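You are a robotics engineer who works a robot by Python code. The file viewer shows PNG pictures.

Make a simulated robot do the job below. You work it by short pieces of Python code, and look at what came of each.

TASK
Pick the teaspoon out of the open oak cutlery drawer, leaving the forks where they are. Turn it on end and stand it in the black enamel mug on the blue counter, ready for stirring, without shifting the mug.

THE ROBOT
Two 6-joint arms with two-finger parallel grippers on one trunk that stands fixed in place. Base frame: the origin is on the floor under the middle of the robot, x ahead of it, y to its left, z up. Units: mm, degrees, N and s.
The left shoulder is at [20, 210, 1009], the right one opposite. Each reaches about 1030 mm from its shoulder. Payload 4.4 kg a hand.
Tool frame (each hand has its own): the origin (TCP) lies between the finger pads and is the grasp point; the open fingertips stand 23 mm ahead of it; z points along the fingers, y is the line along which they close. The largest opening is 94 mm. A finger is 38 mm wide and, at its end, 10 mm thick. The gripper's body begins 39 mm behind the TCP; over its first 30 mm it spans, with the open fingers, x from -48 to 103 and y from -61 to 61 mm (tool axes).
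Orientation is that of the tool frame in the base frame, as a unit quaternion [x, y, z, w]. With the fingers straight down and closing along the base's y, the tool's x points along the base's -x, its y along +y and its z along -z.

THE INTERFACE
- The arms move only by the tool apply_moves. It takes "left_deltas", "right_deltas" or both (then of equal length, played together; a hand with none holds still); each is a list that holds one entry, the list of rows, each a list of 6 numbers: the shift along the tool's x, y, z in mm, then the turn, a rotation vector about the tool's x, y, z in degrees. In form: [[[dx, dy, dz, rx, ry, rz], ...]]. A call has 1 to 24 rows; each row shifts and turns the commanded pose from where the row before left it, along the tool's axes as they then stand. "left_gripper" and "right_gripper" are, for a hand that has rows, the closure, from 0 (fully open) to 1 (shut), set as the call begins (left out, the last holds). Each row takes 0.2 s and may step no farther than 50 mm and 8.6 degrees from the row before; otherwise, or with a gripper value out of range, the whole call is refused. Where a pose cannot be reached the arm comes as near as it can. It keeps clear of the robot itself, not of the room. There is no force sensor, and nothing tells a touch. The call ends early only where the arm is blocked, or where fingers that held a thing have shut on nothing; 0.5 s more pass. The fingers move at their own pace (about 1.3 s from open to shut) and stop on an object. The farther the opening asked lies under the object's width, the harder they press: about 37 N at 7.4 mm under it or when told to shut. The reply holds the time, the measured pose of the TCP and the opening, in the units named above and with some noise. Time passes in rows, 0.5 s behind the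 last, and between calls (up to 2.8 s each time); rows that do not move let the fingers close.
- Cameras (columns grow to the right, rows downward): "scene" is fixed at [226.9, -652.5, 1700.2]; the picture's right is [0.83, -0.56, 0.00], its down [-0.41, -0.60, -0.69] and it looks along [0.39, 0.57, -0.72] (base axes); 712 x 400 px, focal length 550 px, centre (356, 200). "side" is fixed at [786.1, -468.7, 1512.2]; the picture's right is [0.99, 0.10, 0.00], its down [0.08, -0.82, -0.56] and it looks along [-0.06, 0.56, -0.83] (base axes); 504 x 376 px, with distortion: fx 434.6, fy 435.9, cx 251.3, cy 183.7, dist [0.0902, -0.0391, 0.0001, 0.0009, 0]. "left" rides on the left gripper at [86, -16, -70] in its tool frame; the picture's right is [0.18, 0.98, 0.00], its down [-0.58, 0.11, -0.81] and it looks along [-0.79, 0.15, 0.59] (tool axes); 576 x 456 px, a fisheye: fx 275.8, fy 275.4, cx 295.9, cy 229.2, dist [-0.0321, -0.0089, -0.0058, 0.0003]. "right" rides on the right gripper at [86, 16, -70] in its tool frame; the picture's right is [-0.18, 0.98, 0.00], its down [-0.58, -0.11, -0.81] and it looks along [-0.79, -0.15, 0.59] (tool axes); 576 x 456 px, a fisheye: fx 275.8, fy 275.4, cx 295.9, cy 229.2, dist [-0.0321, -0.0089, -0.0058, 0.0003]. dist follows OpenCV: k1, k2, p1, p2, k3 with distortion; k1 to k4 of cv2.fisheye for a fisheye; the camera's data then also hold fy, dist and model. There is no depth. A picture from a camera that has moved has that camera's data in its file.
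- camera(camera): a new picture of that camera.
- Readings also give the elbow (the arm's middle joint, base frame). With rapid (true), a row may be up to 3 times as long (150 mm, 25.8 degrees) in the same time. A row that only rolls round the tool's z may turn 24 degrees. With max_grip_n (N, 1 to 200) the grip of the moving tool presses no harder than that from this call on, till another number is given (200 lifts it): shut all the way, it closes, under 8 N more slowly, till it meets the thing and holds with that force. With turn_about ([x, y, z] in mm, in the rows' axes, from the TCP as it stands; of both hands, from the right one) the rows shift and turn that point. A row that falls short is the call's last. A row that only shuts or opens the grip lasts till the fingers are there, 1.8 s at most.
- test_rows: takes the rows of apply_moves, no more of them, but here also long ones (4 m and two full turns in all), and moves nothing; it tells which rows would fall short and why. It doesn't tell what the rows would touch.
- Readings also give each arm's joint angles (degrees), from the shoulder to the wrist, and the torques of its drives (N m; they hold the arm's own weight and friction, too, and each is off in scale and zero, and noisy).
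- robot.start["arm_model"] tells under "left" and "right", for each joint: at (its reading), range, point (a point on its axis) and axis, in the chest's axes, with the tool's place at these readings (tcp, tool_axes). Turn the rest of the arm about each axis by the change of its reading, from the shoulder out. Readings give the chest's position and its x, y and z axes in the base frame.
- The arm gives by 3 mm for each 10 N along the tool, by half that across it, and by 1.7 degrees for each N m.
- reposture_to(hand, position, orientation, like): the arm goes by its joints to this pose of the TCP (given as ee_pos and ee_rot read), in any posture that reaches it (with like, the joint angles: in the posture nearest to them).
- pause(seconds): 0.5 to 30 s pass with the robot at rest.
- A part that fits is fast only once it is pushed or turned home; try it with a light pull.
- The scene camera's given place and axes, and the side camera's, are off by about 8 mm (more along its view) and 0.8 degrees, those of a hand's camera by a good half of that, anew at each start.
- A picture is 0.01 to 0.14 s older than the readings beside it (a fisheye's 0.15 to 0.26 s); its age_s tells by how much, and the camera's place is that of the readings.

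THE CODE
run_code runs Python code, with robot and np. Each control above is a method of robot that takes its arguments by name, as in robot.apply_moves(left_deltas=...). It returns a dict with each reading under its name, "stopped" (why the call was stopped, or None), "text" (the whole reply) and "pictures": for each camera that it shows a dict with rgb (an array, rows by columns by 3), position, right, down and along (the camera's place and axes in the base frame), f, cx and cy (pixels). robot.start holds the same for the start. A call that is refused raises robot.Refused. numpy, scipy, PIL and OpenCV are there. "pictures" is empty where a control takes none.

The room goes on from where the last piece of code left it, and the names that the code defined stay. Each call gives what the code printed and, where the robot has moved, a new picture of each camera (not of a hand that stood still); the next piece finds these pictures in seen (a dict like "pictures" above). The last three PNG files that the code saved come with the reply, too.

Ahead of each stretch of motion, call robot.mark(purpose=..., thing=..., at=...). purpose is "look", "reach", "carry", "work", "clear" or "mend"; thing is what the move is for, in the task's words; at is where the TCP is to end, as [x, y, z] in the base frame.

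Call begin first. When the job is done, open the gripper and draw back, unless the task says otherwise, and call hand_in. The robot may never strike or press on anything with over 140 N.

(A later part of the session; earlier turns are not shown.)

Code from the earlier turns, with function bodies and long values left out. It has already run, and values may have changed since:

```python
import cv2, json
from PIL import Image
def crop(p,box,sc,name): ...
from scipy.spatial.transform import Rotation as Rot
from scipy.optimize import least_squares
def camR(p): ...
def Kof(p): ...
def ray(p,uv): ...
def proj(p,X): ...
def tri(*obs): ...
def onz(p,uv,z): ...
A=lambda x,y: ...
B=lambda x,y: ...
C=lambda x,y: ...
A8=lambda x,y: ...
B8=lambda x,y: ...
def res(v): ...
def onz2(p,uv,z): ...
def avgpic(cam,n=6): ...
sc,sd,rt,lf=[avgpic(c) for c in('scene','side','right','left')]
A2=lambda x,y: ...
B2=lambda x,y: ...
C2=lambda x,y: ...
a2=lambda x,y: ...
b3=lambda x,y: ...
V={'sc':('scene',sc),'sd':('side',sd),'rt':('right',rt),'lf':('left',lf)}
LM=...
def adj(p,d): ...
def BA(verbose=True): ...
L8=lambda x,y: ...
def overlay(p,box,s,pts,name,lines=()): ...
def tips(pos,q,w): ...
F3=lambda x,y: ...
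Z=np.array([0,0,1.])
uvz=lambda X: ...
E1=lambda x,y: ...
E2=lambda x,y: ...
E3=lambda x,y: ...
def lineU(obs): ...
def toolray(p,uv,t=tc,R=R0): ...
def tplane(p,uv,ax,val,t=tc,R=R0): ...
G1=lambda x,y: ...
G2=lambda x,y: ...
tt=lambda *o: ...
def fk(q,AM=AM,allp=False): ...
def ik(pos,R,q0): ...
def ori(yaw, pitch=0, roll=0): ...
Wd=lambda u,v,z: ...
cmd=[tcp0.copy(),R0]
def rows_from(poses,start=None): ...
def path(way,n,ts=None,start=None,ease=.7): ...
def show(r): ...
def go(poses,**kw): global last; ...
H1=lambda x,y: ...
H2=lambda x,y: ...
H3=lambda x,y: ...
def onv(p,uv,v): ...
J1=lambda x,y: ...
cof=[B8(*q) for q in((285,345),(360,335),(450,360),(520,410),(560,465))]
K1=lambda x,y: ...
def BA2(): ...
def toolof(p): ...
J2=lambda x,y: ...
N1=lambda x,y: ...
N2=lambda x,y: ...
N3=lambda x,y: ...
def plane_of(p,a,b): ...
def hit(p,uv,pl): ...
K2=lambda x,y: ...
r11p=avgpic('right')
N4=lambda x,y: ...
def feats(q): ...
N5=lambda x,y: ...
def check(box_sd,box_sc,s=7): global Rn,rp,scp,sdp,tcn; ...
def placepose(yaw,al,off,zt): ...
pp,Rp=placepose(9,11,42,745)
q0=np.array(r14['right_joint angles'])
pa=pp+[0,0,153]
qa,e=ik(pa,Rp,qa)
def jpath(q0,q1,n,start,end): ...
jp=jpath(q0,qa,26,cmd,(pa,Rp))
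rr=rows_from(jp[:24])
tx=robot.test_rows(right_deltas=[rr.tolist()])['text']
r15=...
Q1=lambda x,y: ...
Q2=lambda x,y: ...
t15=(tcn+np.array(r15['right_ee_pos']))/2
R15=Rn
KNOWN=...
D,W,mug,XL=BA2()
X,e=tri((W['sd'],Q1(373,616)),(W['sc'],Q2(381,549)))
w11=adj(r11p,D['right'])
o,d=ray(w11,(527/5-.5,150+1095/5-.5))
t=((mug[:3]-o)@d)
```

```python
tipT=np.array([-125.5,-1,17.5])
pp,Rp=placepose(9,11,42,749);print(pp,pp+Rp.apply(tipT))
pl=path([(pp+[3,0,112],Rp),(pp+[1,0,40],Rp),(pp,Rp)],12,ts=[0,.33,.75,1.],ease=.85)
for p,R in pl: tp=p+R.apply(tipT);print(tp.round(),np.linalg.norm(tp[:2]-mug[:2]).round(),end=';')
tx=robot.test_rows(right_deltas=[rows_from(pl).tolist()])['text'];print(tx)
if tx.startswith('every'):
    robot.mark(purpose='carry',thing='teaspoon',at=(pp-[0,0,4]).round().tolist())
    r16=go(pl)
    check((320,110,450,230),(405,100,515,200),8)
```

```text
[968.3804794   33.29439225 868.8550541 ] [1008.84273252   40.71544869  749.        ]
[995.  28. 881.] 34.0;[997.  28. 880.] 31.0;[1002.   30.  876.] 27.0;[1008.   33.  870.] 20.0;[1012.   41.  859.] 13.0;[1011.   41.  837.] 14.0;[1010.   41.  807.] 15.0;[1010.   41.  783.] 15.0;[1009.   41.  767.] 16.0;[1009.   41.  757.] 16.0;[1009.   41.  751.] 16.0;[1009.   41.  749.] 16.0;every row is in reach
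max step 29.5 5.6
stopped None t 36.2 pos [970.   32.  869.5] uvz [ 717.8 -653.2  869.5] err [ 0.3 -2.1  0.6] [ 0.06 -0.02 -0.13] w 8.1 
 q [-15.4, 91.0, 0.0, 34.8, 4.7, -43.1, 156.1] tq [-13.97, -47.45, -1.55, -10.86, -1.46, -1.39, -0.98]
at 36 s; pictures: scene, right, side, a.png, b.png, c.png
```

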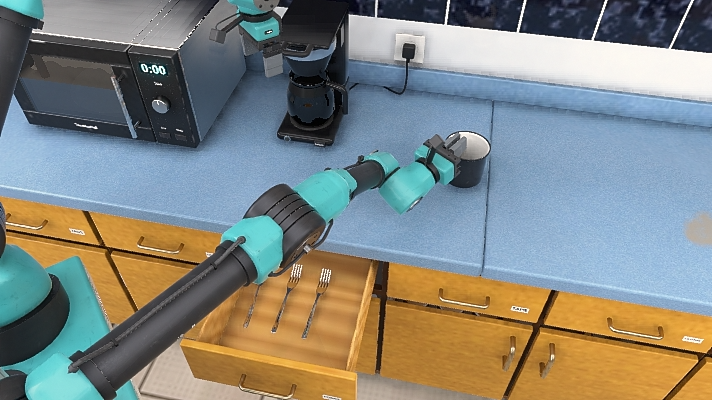

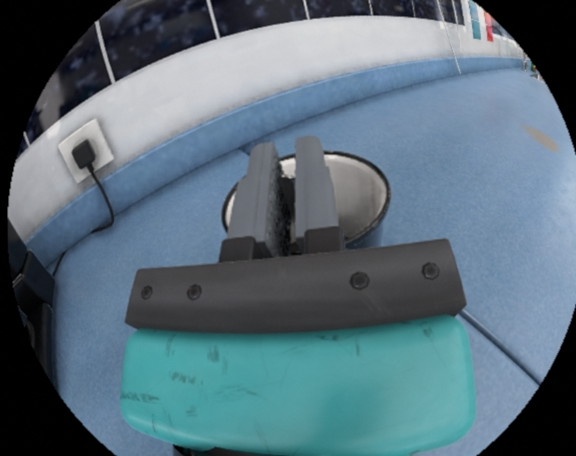

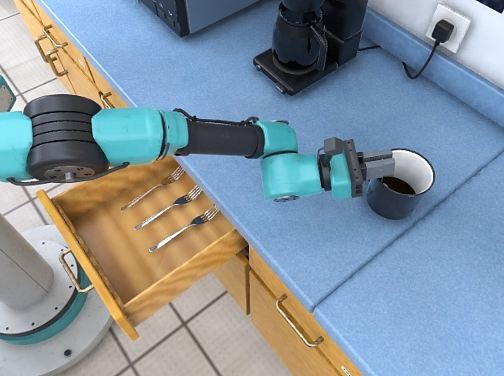

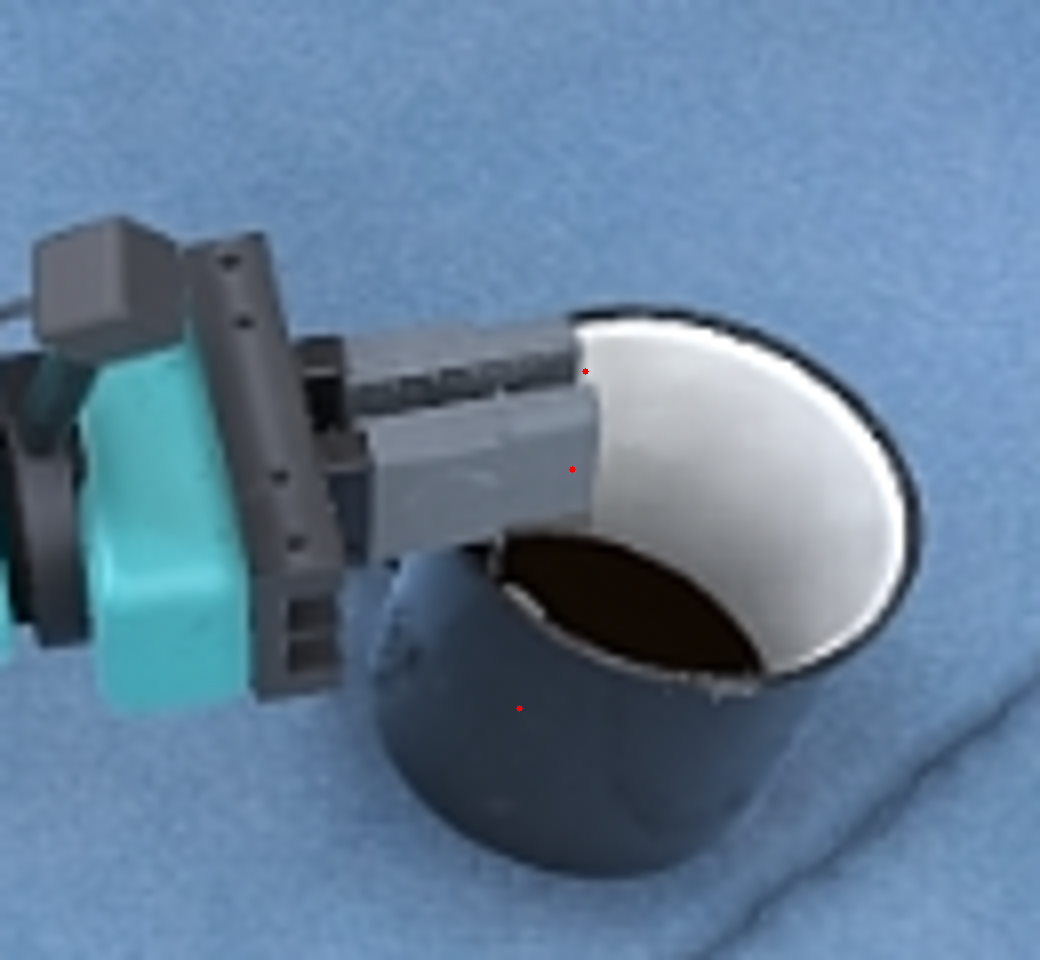

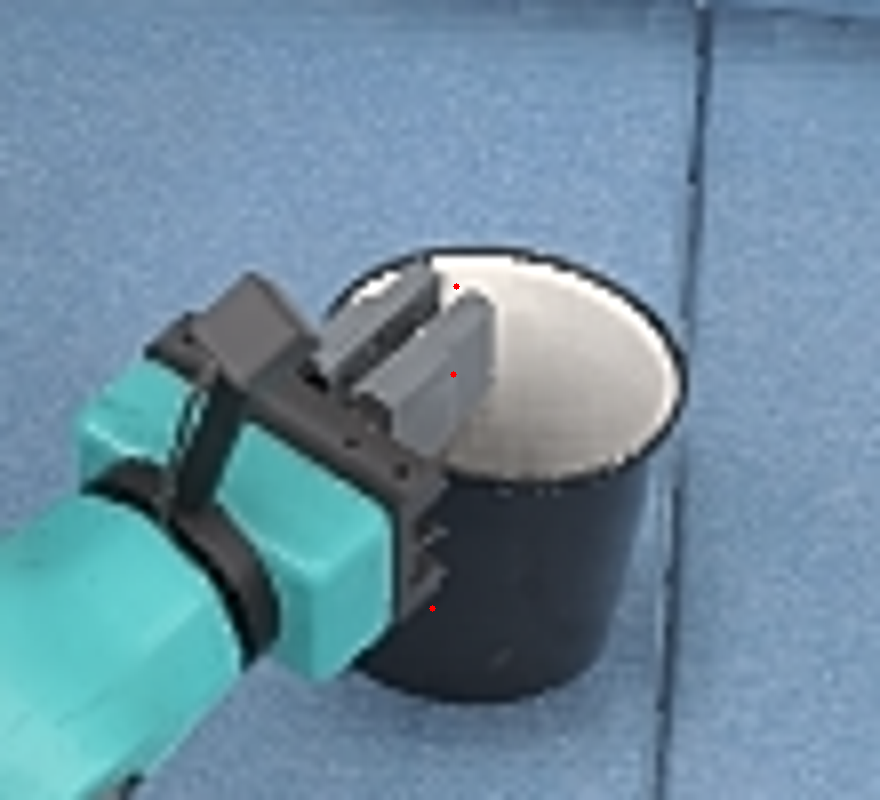

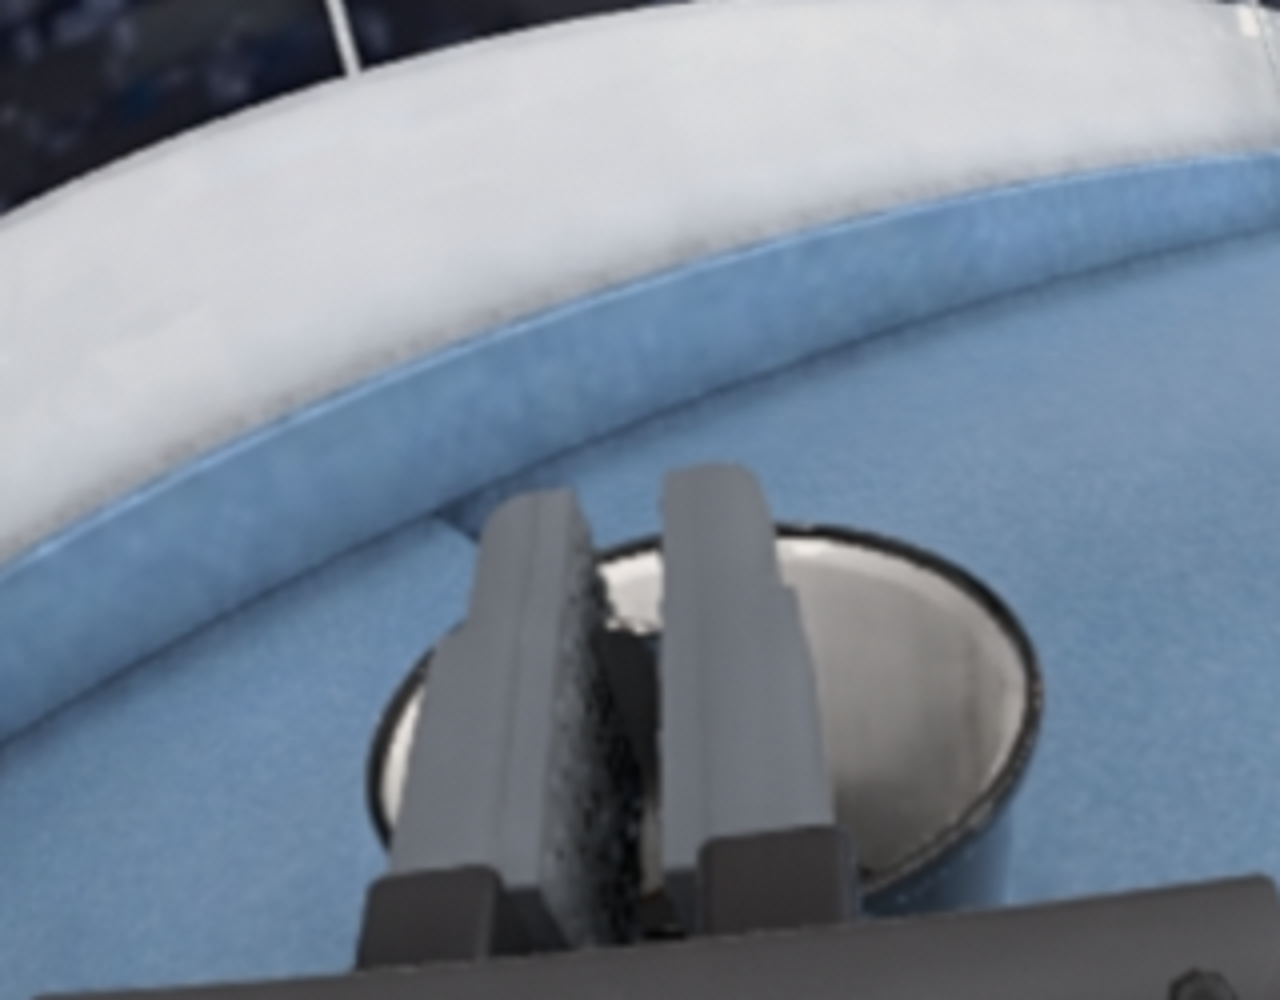

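```python
w16=adj(rp,D['right'])
rimH=[K1(*q) for q in((375,790),(392,715),(425,665),(630,551),(790,531),(870,538),(950,573),(1015,640),(1033,700),(1005,780),(945,840),(875,885))]
f=least_squares(lambda v:[np.linalg.norm(onz2(w16,uv,v[2])[:2]-v[:2])-54.1 for uv in rimH],mug[:3]);print(f.x.round(1),np.round(f.fun,1))
h=np.array([np.cos(np.radians(9)),np.sin(np.radians(9)),0]);l=np.cross(Z,h)
for nm,x in(('tip',tipT),('handle',[-29,-.5,9]),('finger low',[-19,0,-5])):
    X=tcn+Rn.apply(x)-f.x;print(nm,round(X@h,1),round(X@l,1),round(X[2],1))
print(tcn)
```

```text
[1025.7   42.1  834.9] [ 0.1  0.1  0.5 -0.9 -0.4  1.1 -0.1 -0.3  0.4  0.2 -0.3 -0.3]
tip -15.5 -1.6 -86.9
handle -42.1 -1.9 6.2
finger low -57.8 -2.4 13.4
[970.32308187  30.92899567 867.90438061]
at 36 s; pictures: none, as the robot has not moved
```

```python
pf=pp-2.5*h+1.5*l-[0,0,5.5]
r17=go(path([(pf,Rp)],3))
check((320,110,450,230),(405,100,515,200),8);print(tcn)
```

```text
max step 3.3 0.0
stopped None t 37.0 pos [967.   33.6 864.9] uvz [ 716.7 -650.   864.9] err [ 0.4 -1.5  1.5] [ 0.15  0.14 -0.21] w 8.1 
 q [-15.5, 90.8, 0.0, 36.0, 4.5, -44.3, 156.2] tq [-12.35, -43.73, -1.56, -10.31, -1.32, -0.59, -0.89]
[967.24340603  32.11460874 865.85207324]
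at 37 s; pictures: scene, right, side, a.png, b.png, c.png
```

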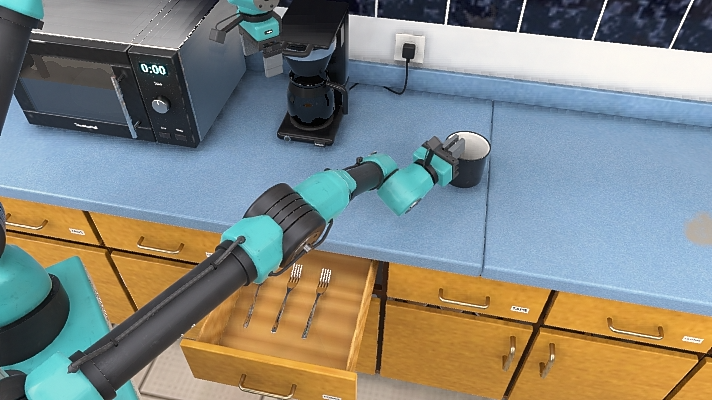

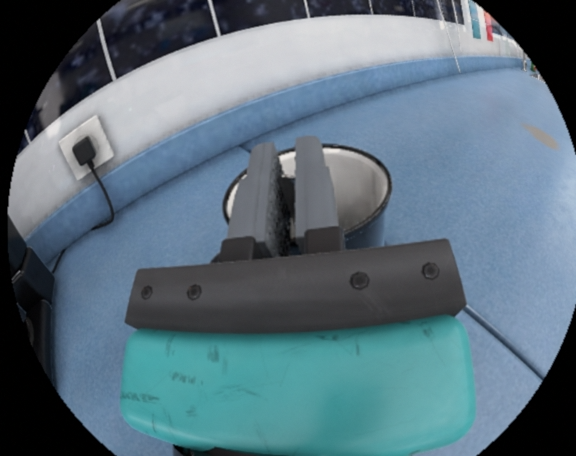

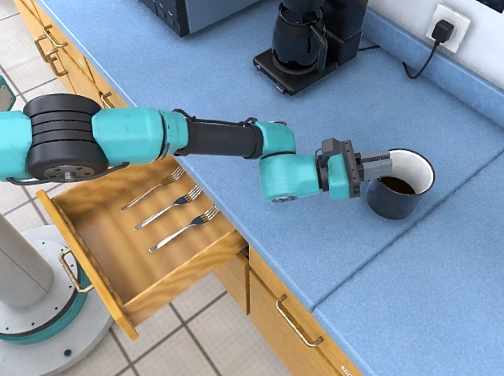

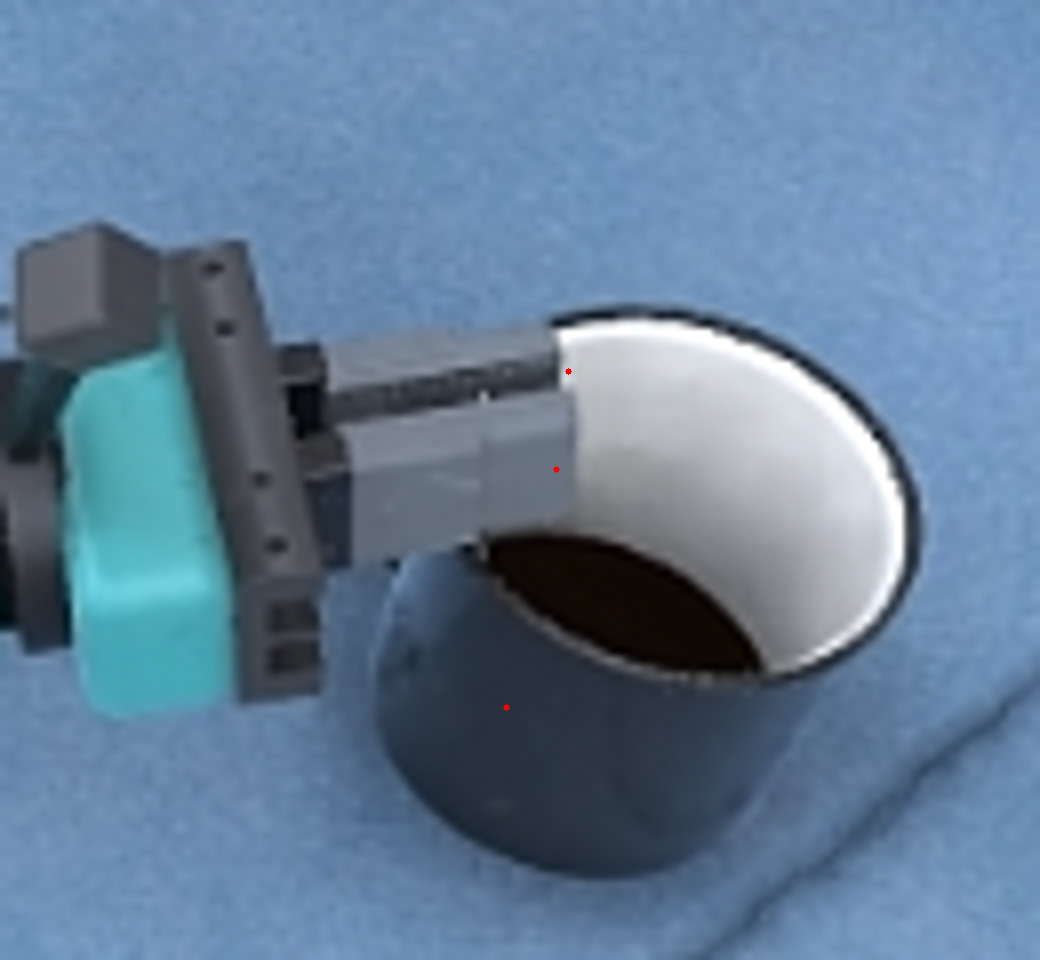

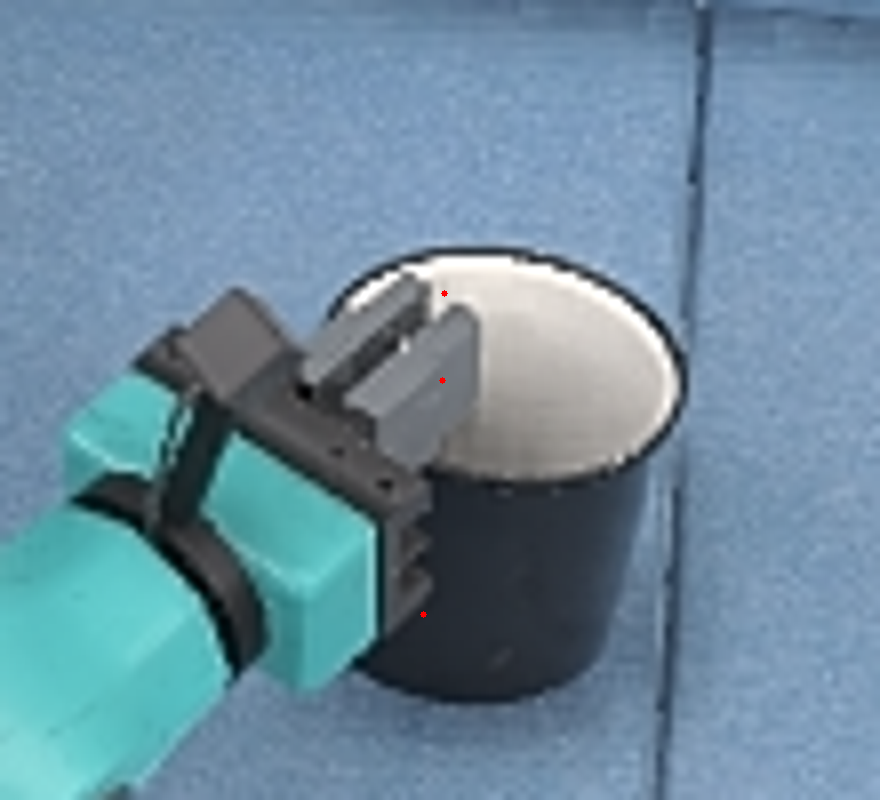

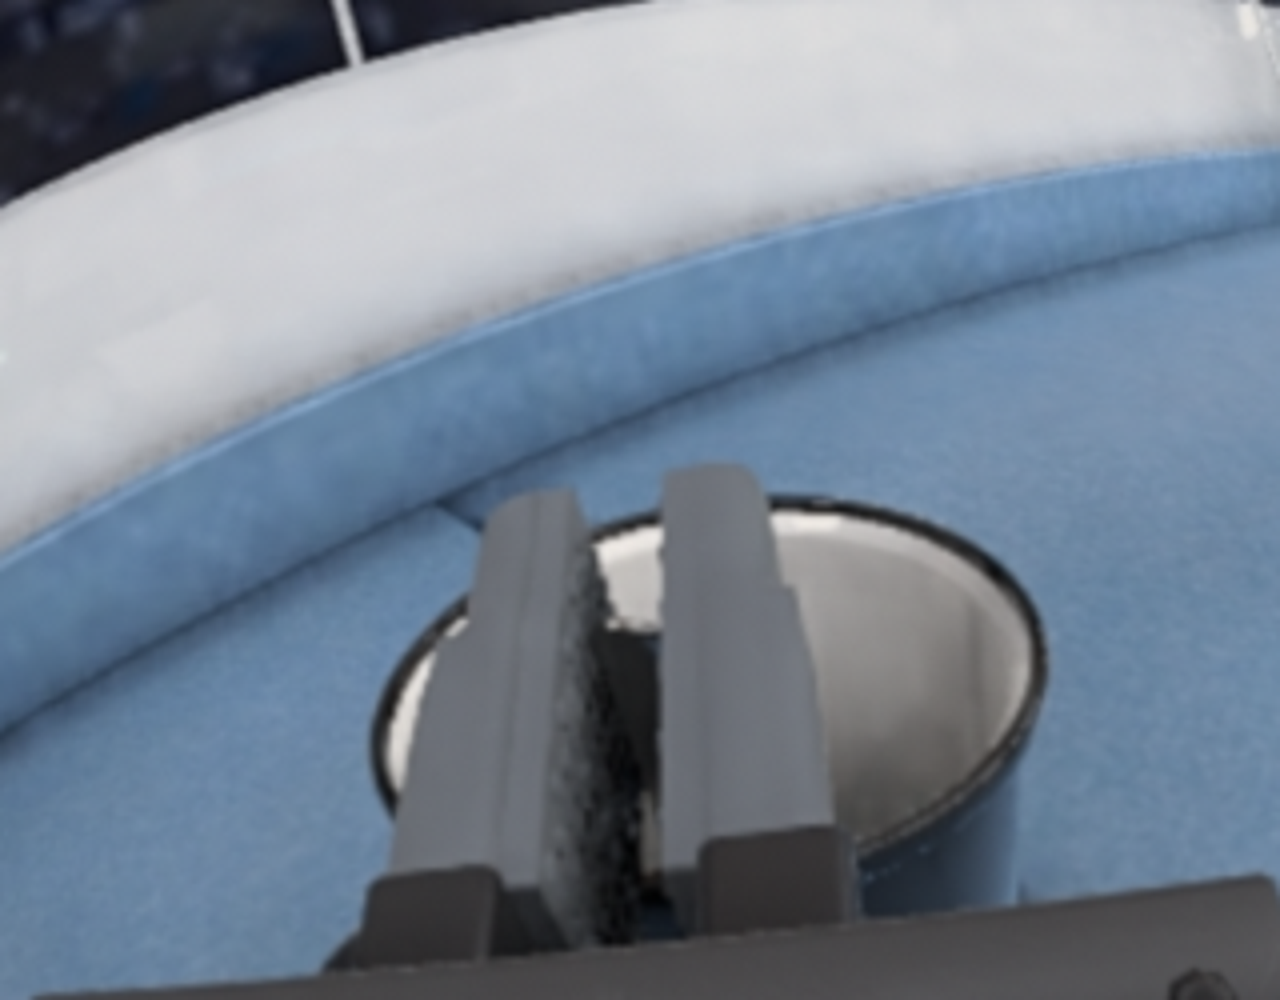

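```python
pe=pf-110*h+[0,0,70]
robot.mark(purpose='clear',thing='teaspoon',at=pe.round().tolist())
r18=go([(pf+[0,0,.8],Rp)]*3,right_gripper=1-30/94)
check((320,110,450,230),(405,100,515,200),8)
```

```text
max step 0.8 0.0
stopped None t 38.2 pos [966.8  32.4 862.4] uvz [ 715.8 -650.7  862.4] err [-0.6 -2.2 -1.8] [ 0.06  0.14 -0.14] w 30.1 
 q [-15.4, 91.0, 0.0, 35.8, 4.5, -44.3, 156.2] tq [-13.54, -48.02, -0.69, -9.92, -1.46, -1.24, -1.02]
at 38 s; pictures: scene, right, side, a.png, b.png, c.png
```

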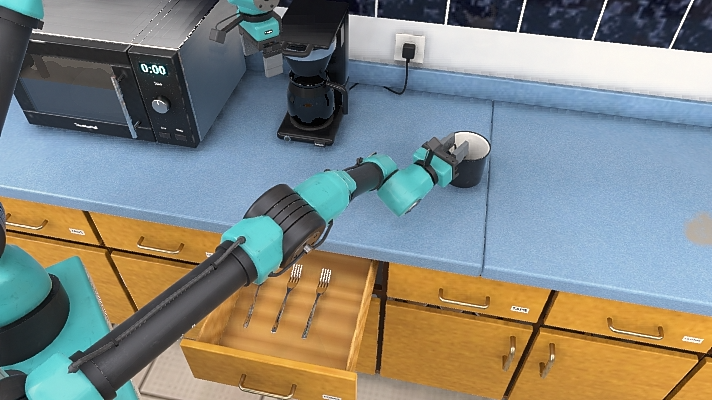

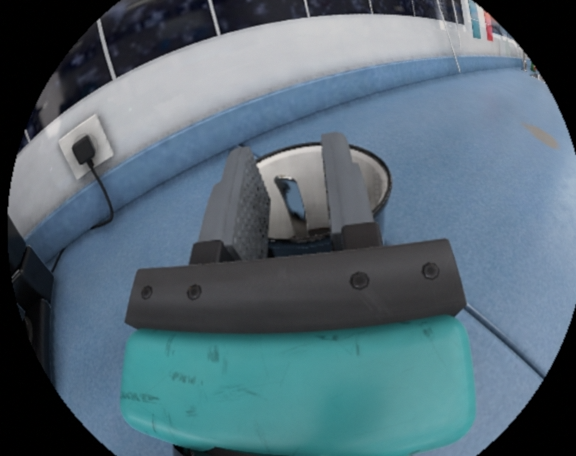

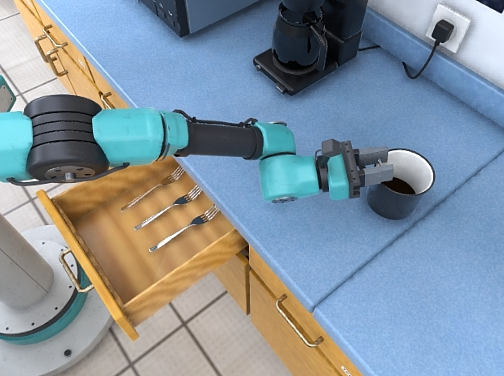

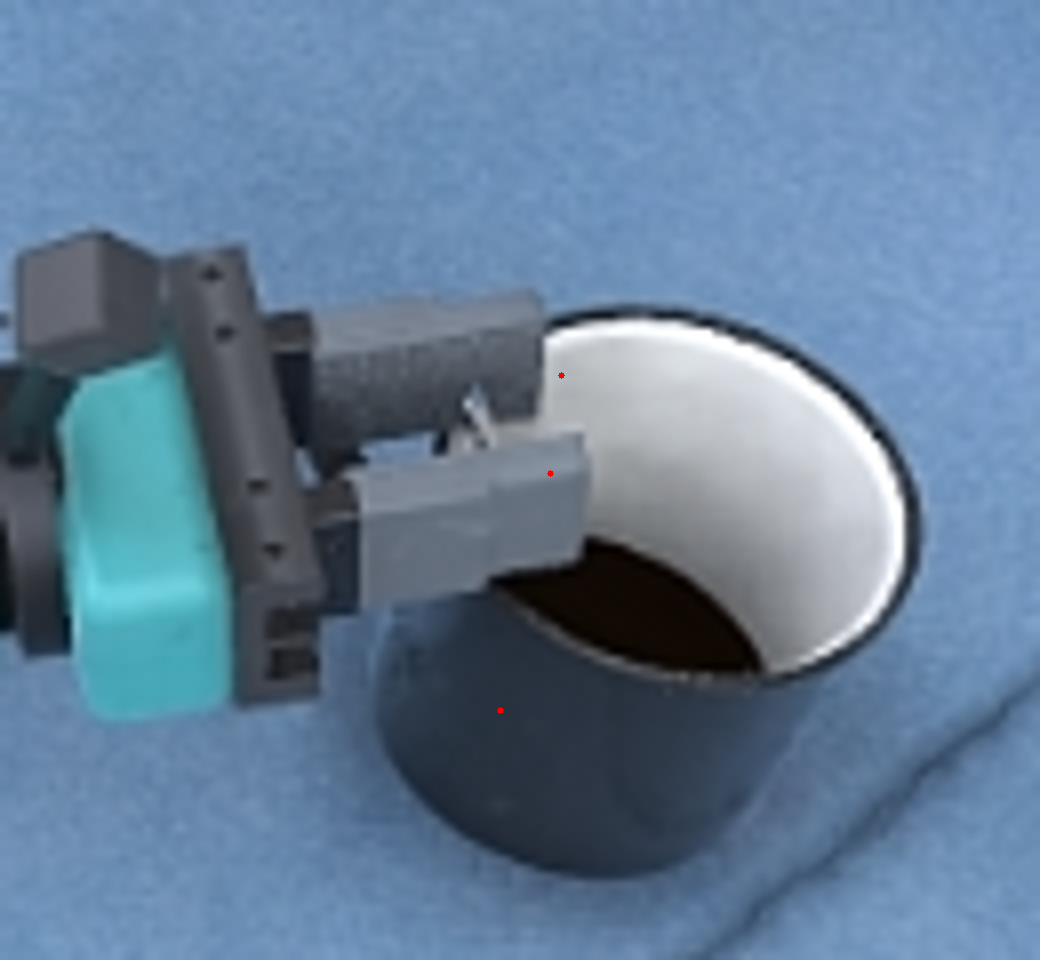

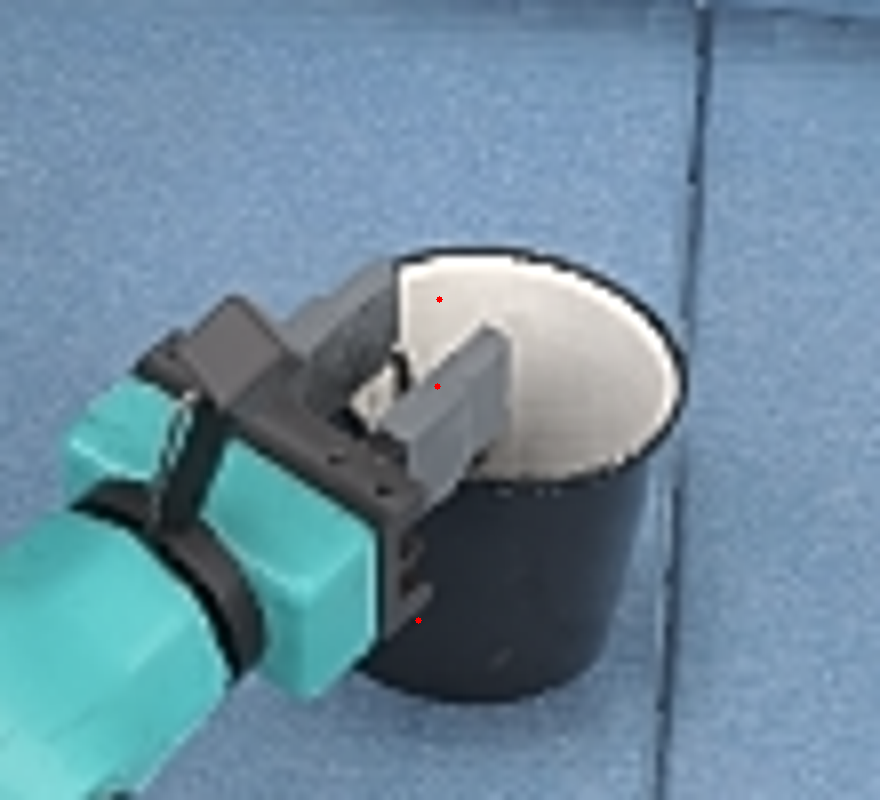

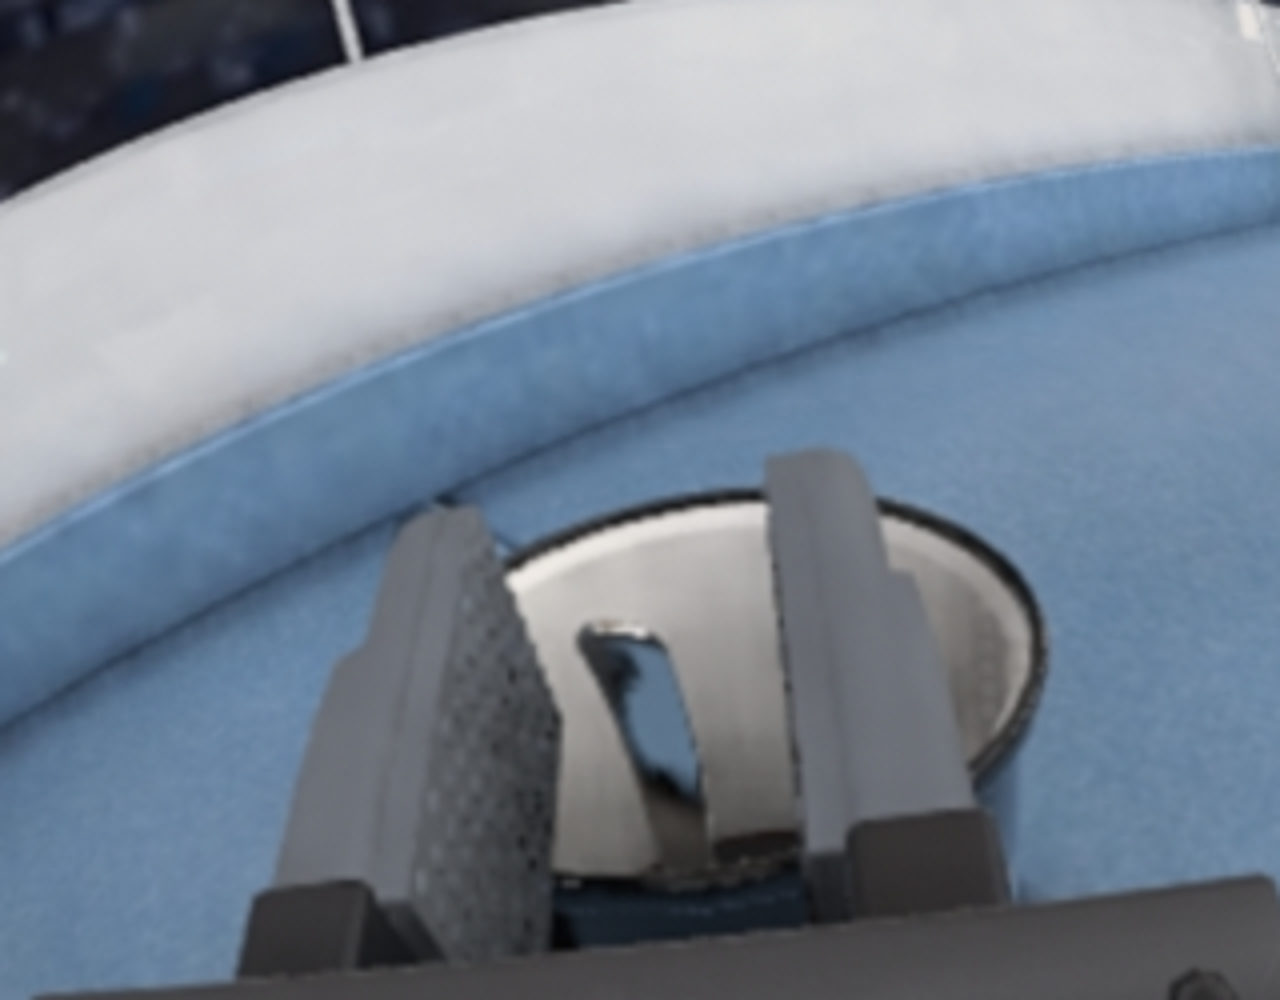

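```python
pe=pf-140*h+[0,0,80]
robot.mark(purpose='clear',thing='teaspoon',at=pe.round().tolist())
r19=go(path([(pe,Rp)],7),right_gripper=0.0)
sdf=avgpic('side');scf=avgpic('scene')
robot.pause(seconds=2)
sdg=avgpic('side');scg=avgpic('scene')
def strip(ps,box,s,name):
    Image.fromarray(np.hstack([np.array(Image.fromarray(p['rgb']).crop(box).resize(((box[2]-box[0])*s,(box[3]-box[1])*s),Image.BICUBIC)) for p in ps])).save(name)
strip([sd,sdf,sdg],(345,135,450,230),5,'a.png');strip([sc,scf,scg],(410,110,510,200),5,'b.png');strip([sc,scg],(175,235,385,400),3,'c.png')
g=lambda p,b:cv2.cvtColor(p['rgb'][b[1]:b[3],b[0]:b[2]],cv2.COLOR_RGB2GRAY).astype(np.float32)
for nm,a,b,box in(('mug',sd,sdg,(388,140,445,228)),('forks',sc,scg,(240,262,305,338)),('drawer',sc,scg,(180,350,360,400))):
    w=np.eye(2,3,dtype=np.float32);cc,w=cv2.findTransformECC(g(a,box),g(b,box),w,cv2.MOTION_TRANSLATION);print(nm,round(cc,3),w[:,2].round(2))
```

```text
max step 38.5 0.0
stopped None t 39.9 pos [827.1   9.9 943.4] uvz [ 599.9 -569.5  943.4] err [-2.  -1.6  0. ] [-0.12 -0.    0.02] w 93.9 
 q [-19.2, 66.2, 0.0, 85.3, 7.5, -69.0, 156.5] tq [-11.29, -41.14, -1.36, -8.7, -1.28, -1.26, -0.98]
mug 0.999 [ 0.03 -0.05]
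forks 0.958 [-0.34  1.09]
drawer 0.962 [-0.45  1.56]
at 42 s; pictures: scene, right, side, a.png, b.png, c.png
```

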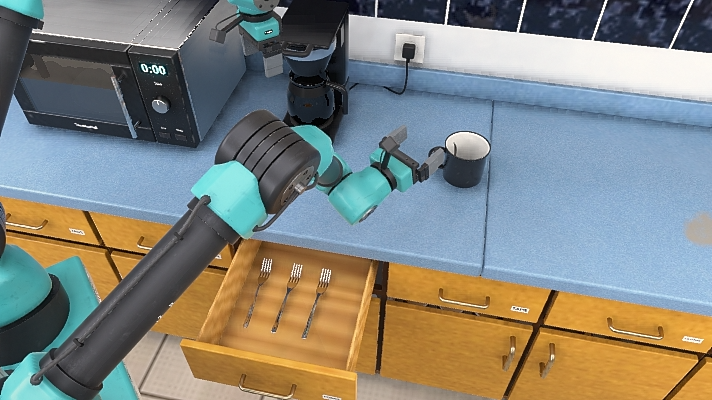

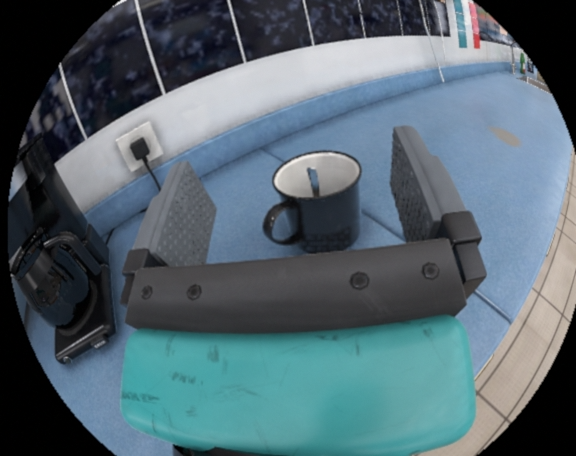

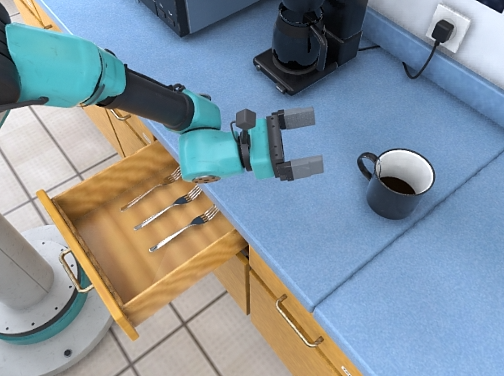

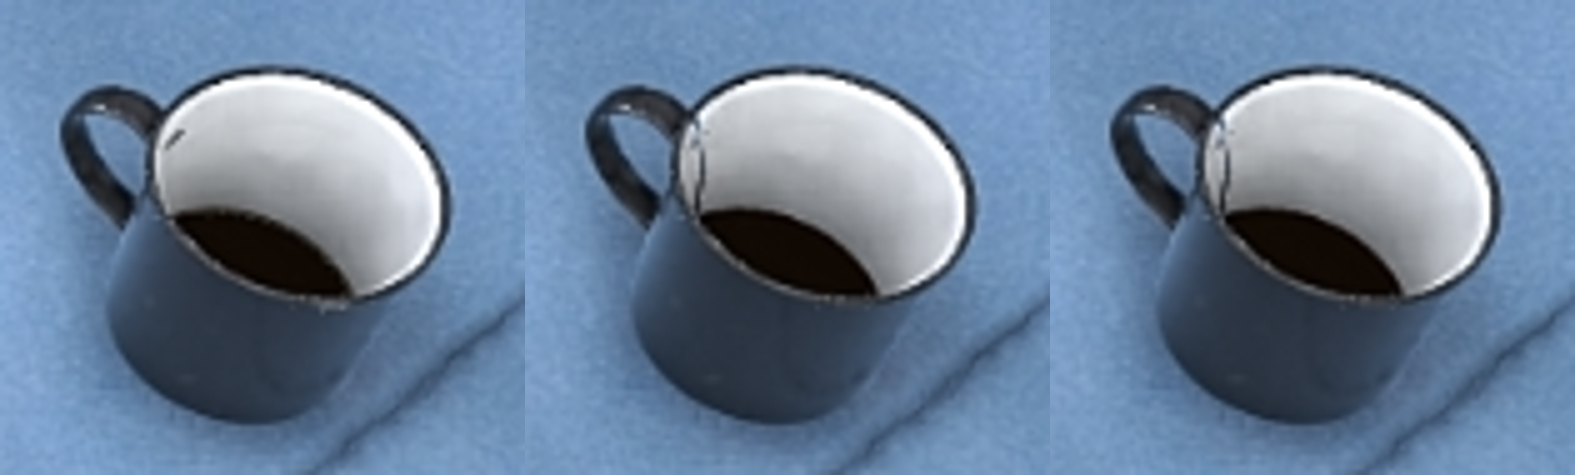

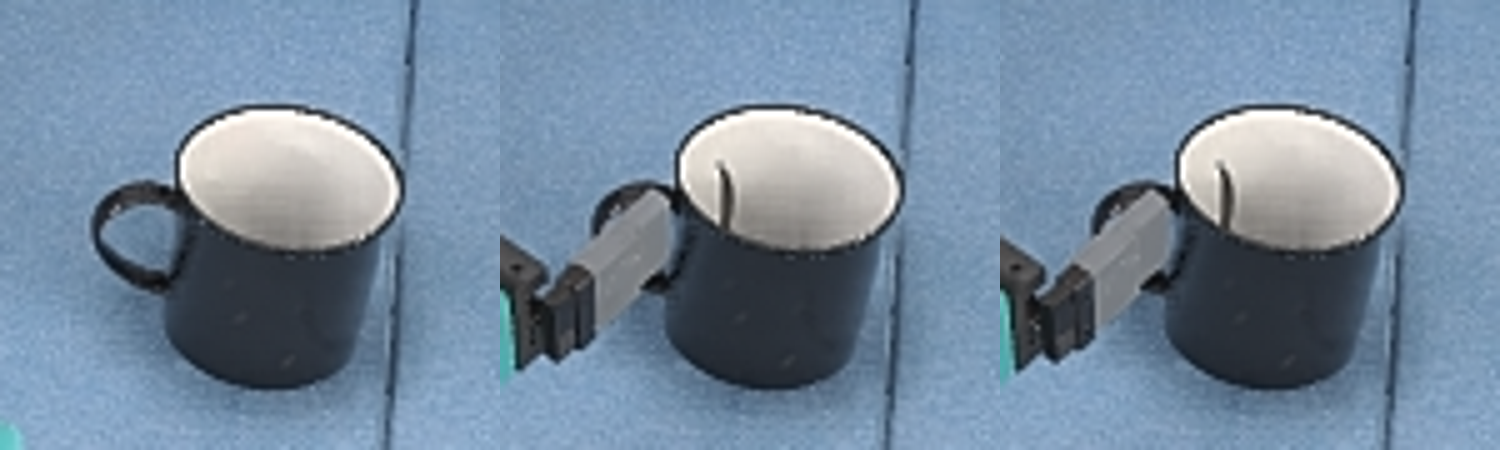

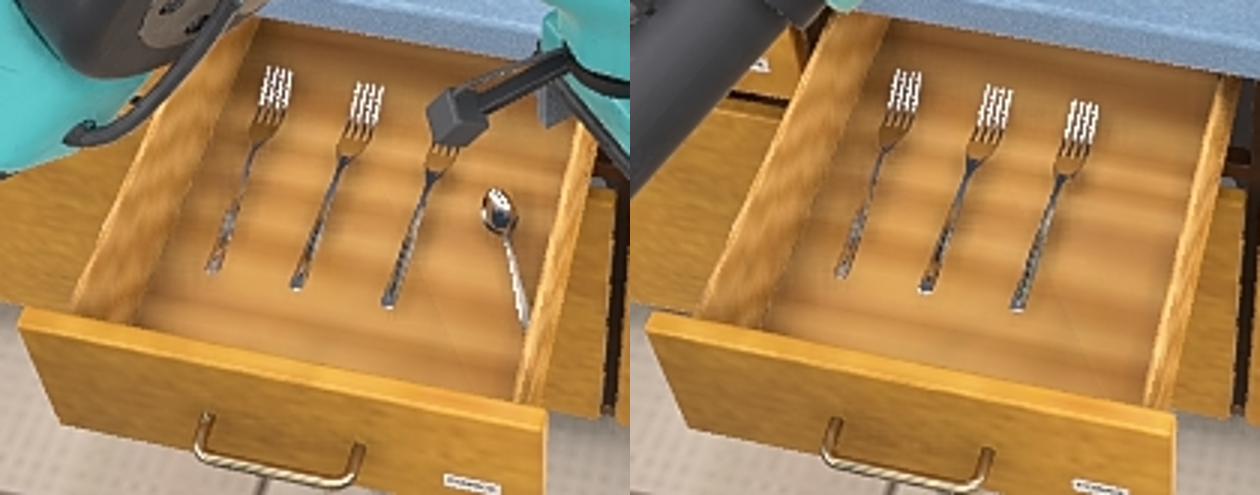

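Request:
hand_in()

```text
Handed in.
```

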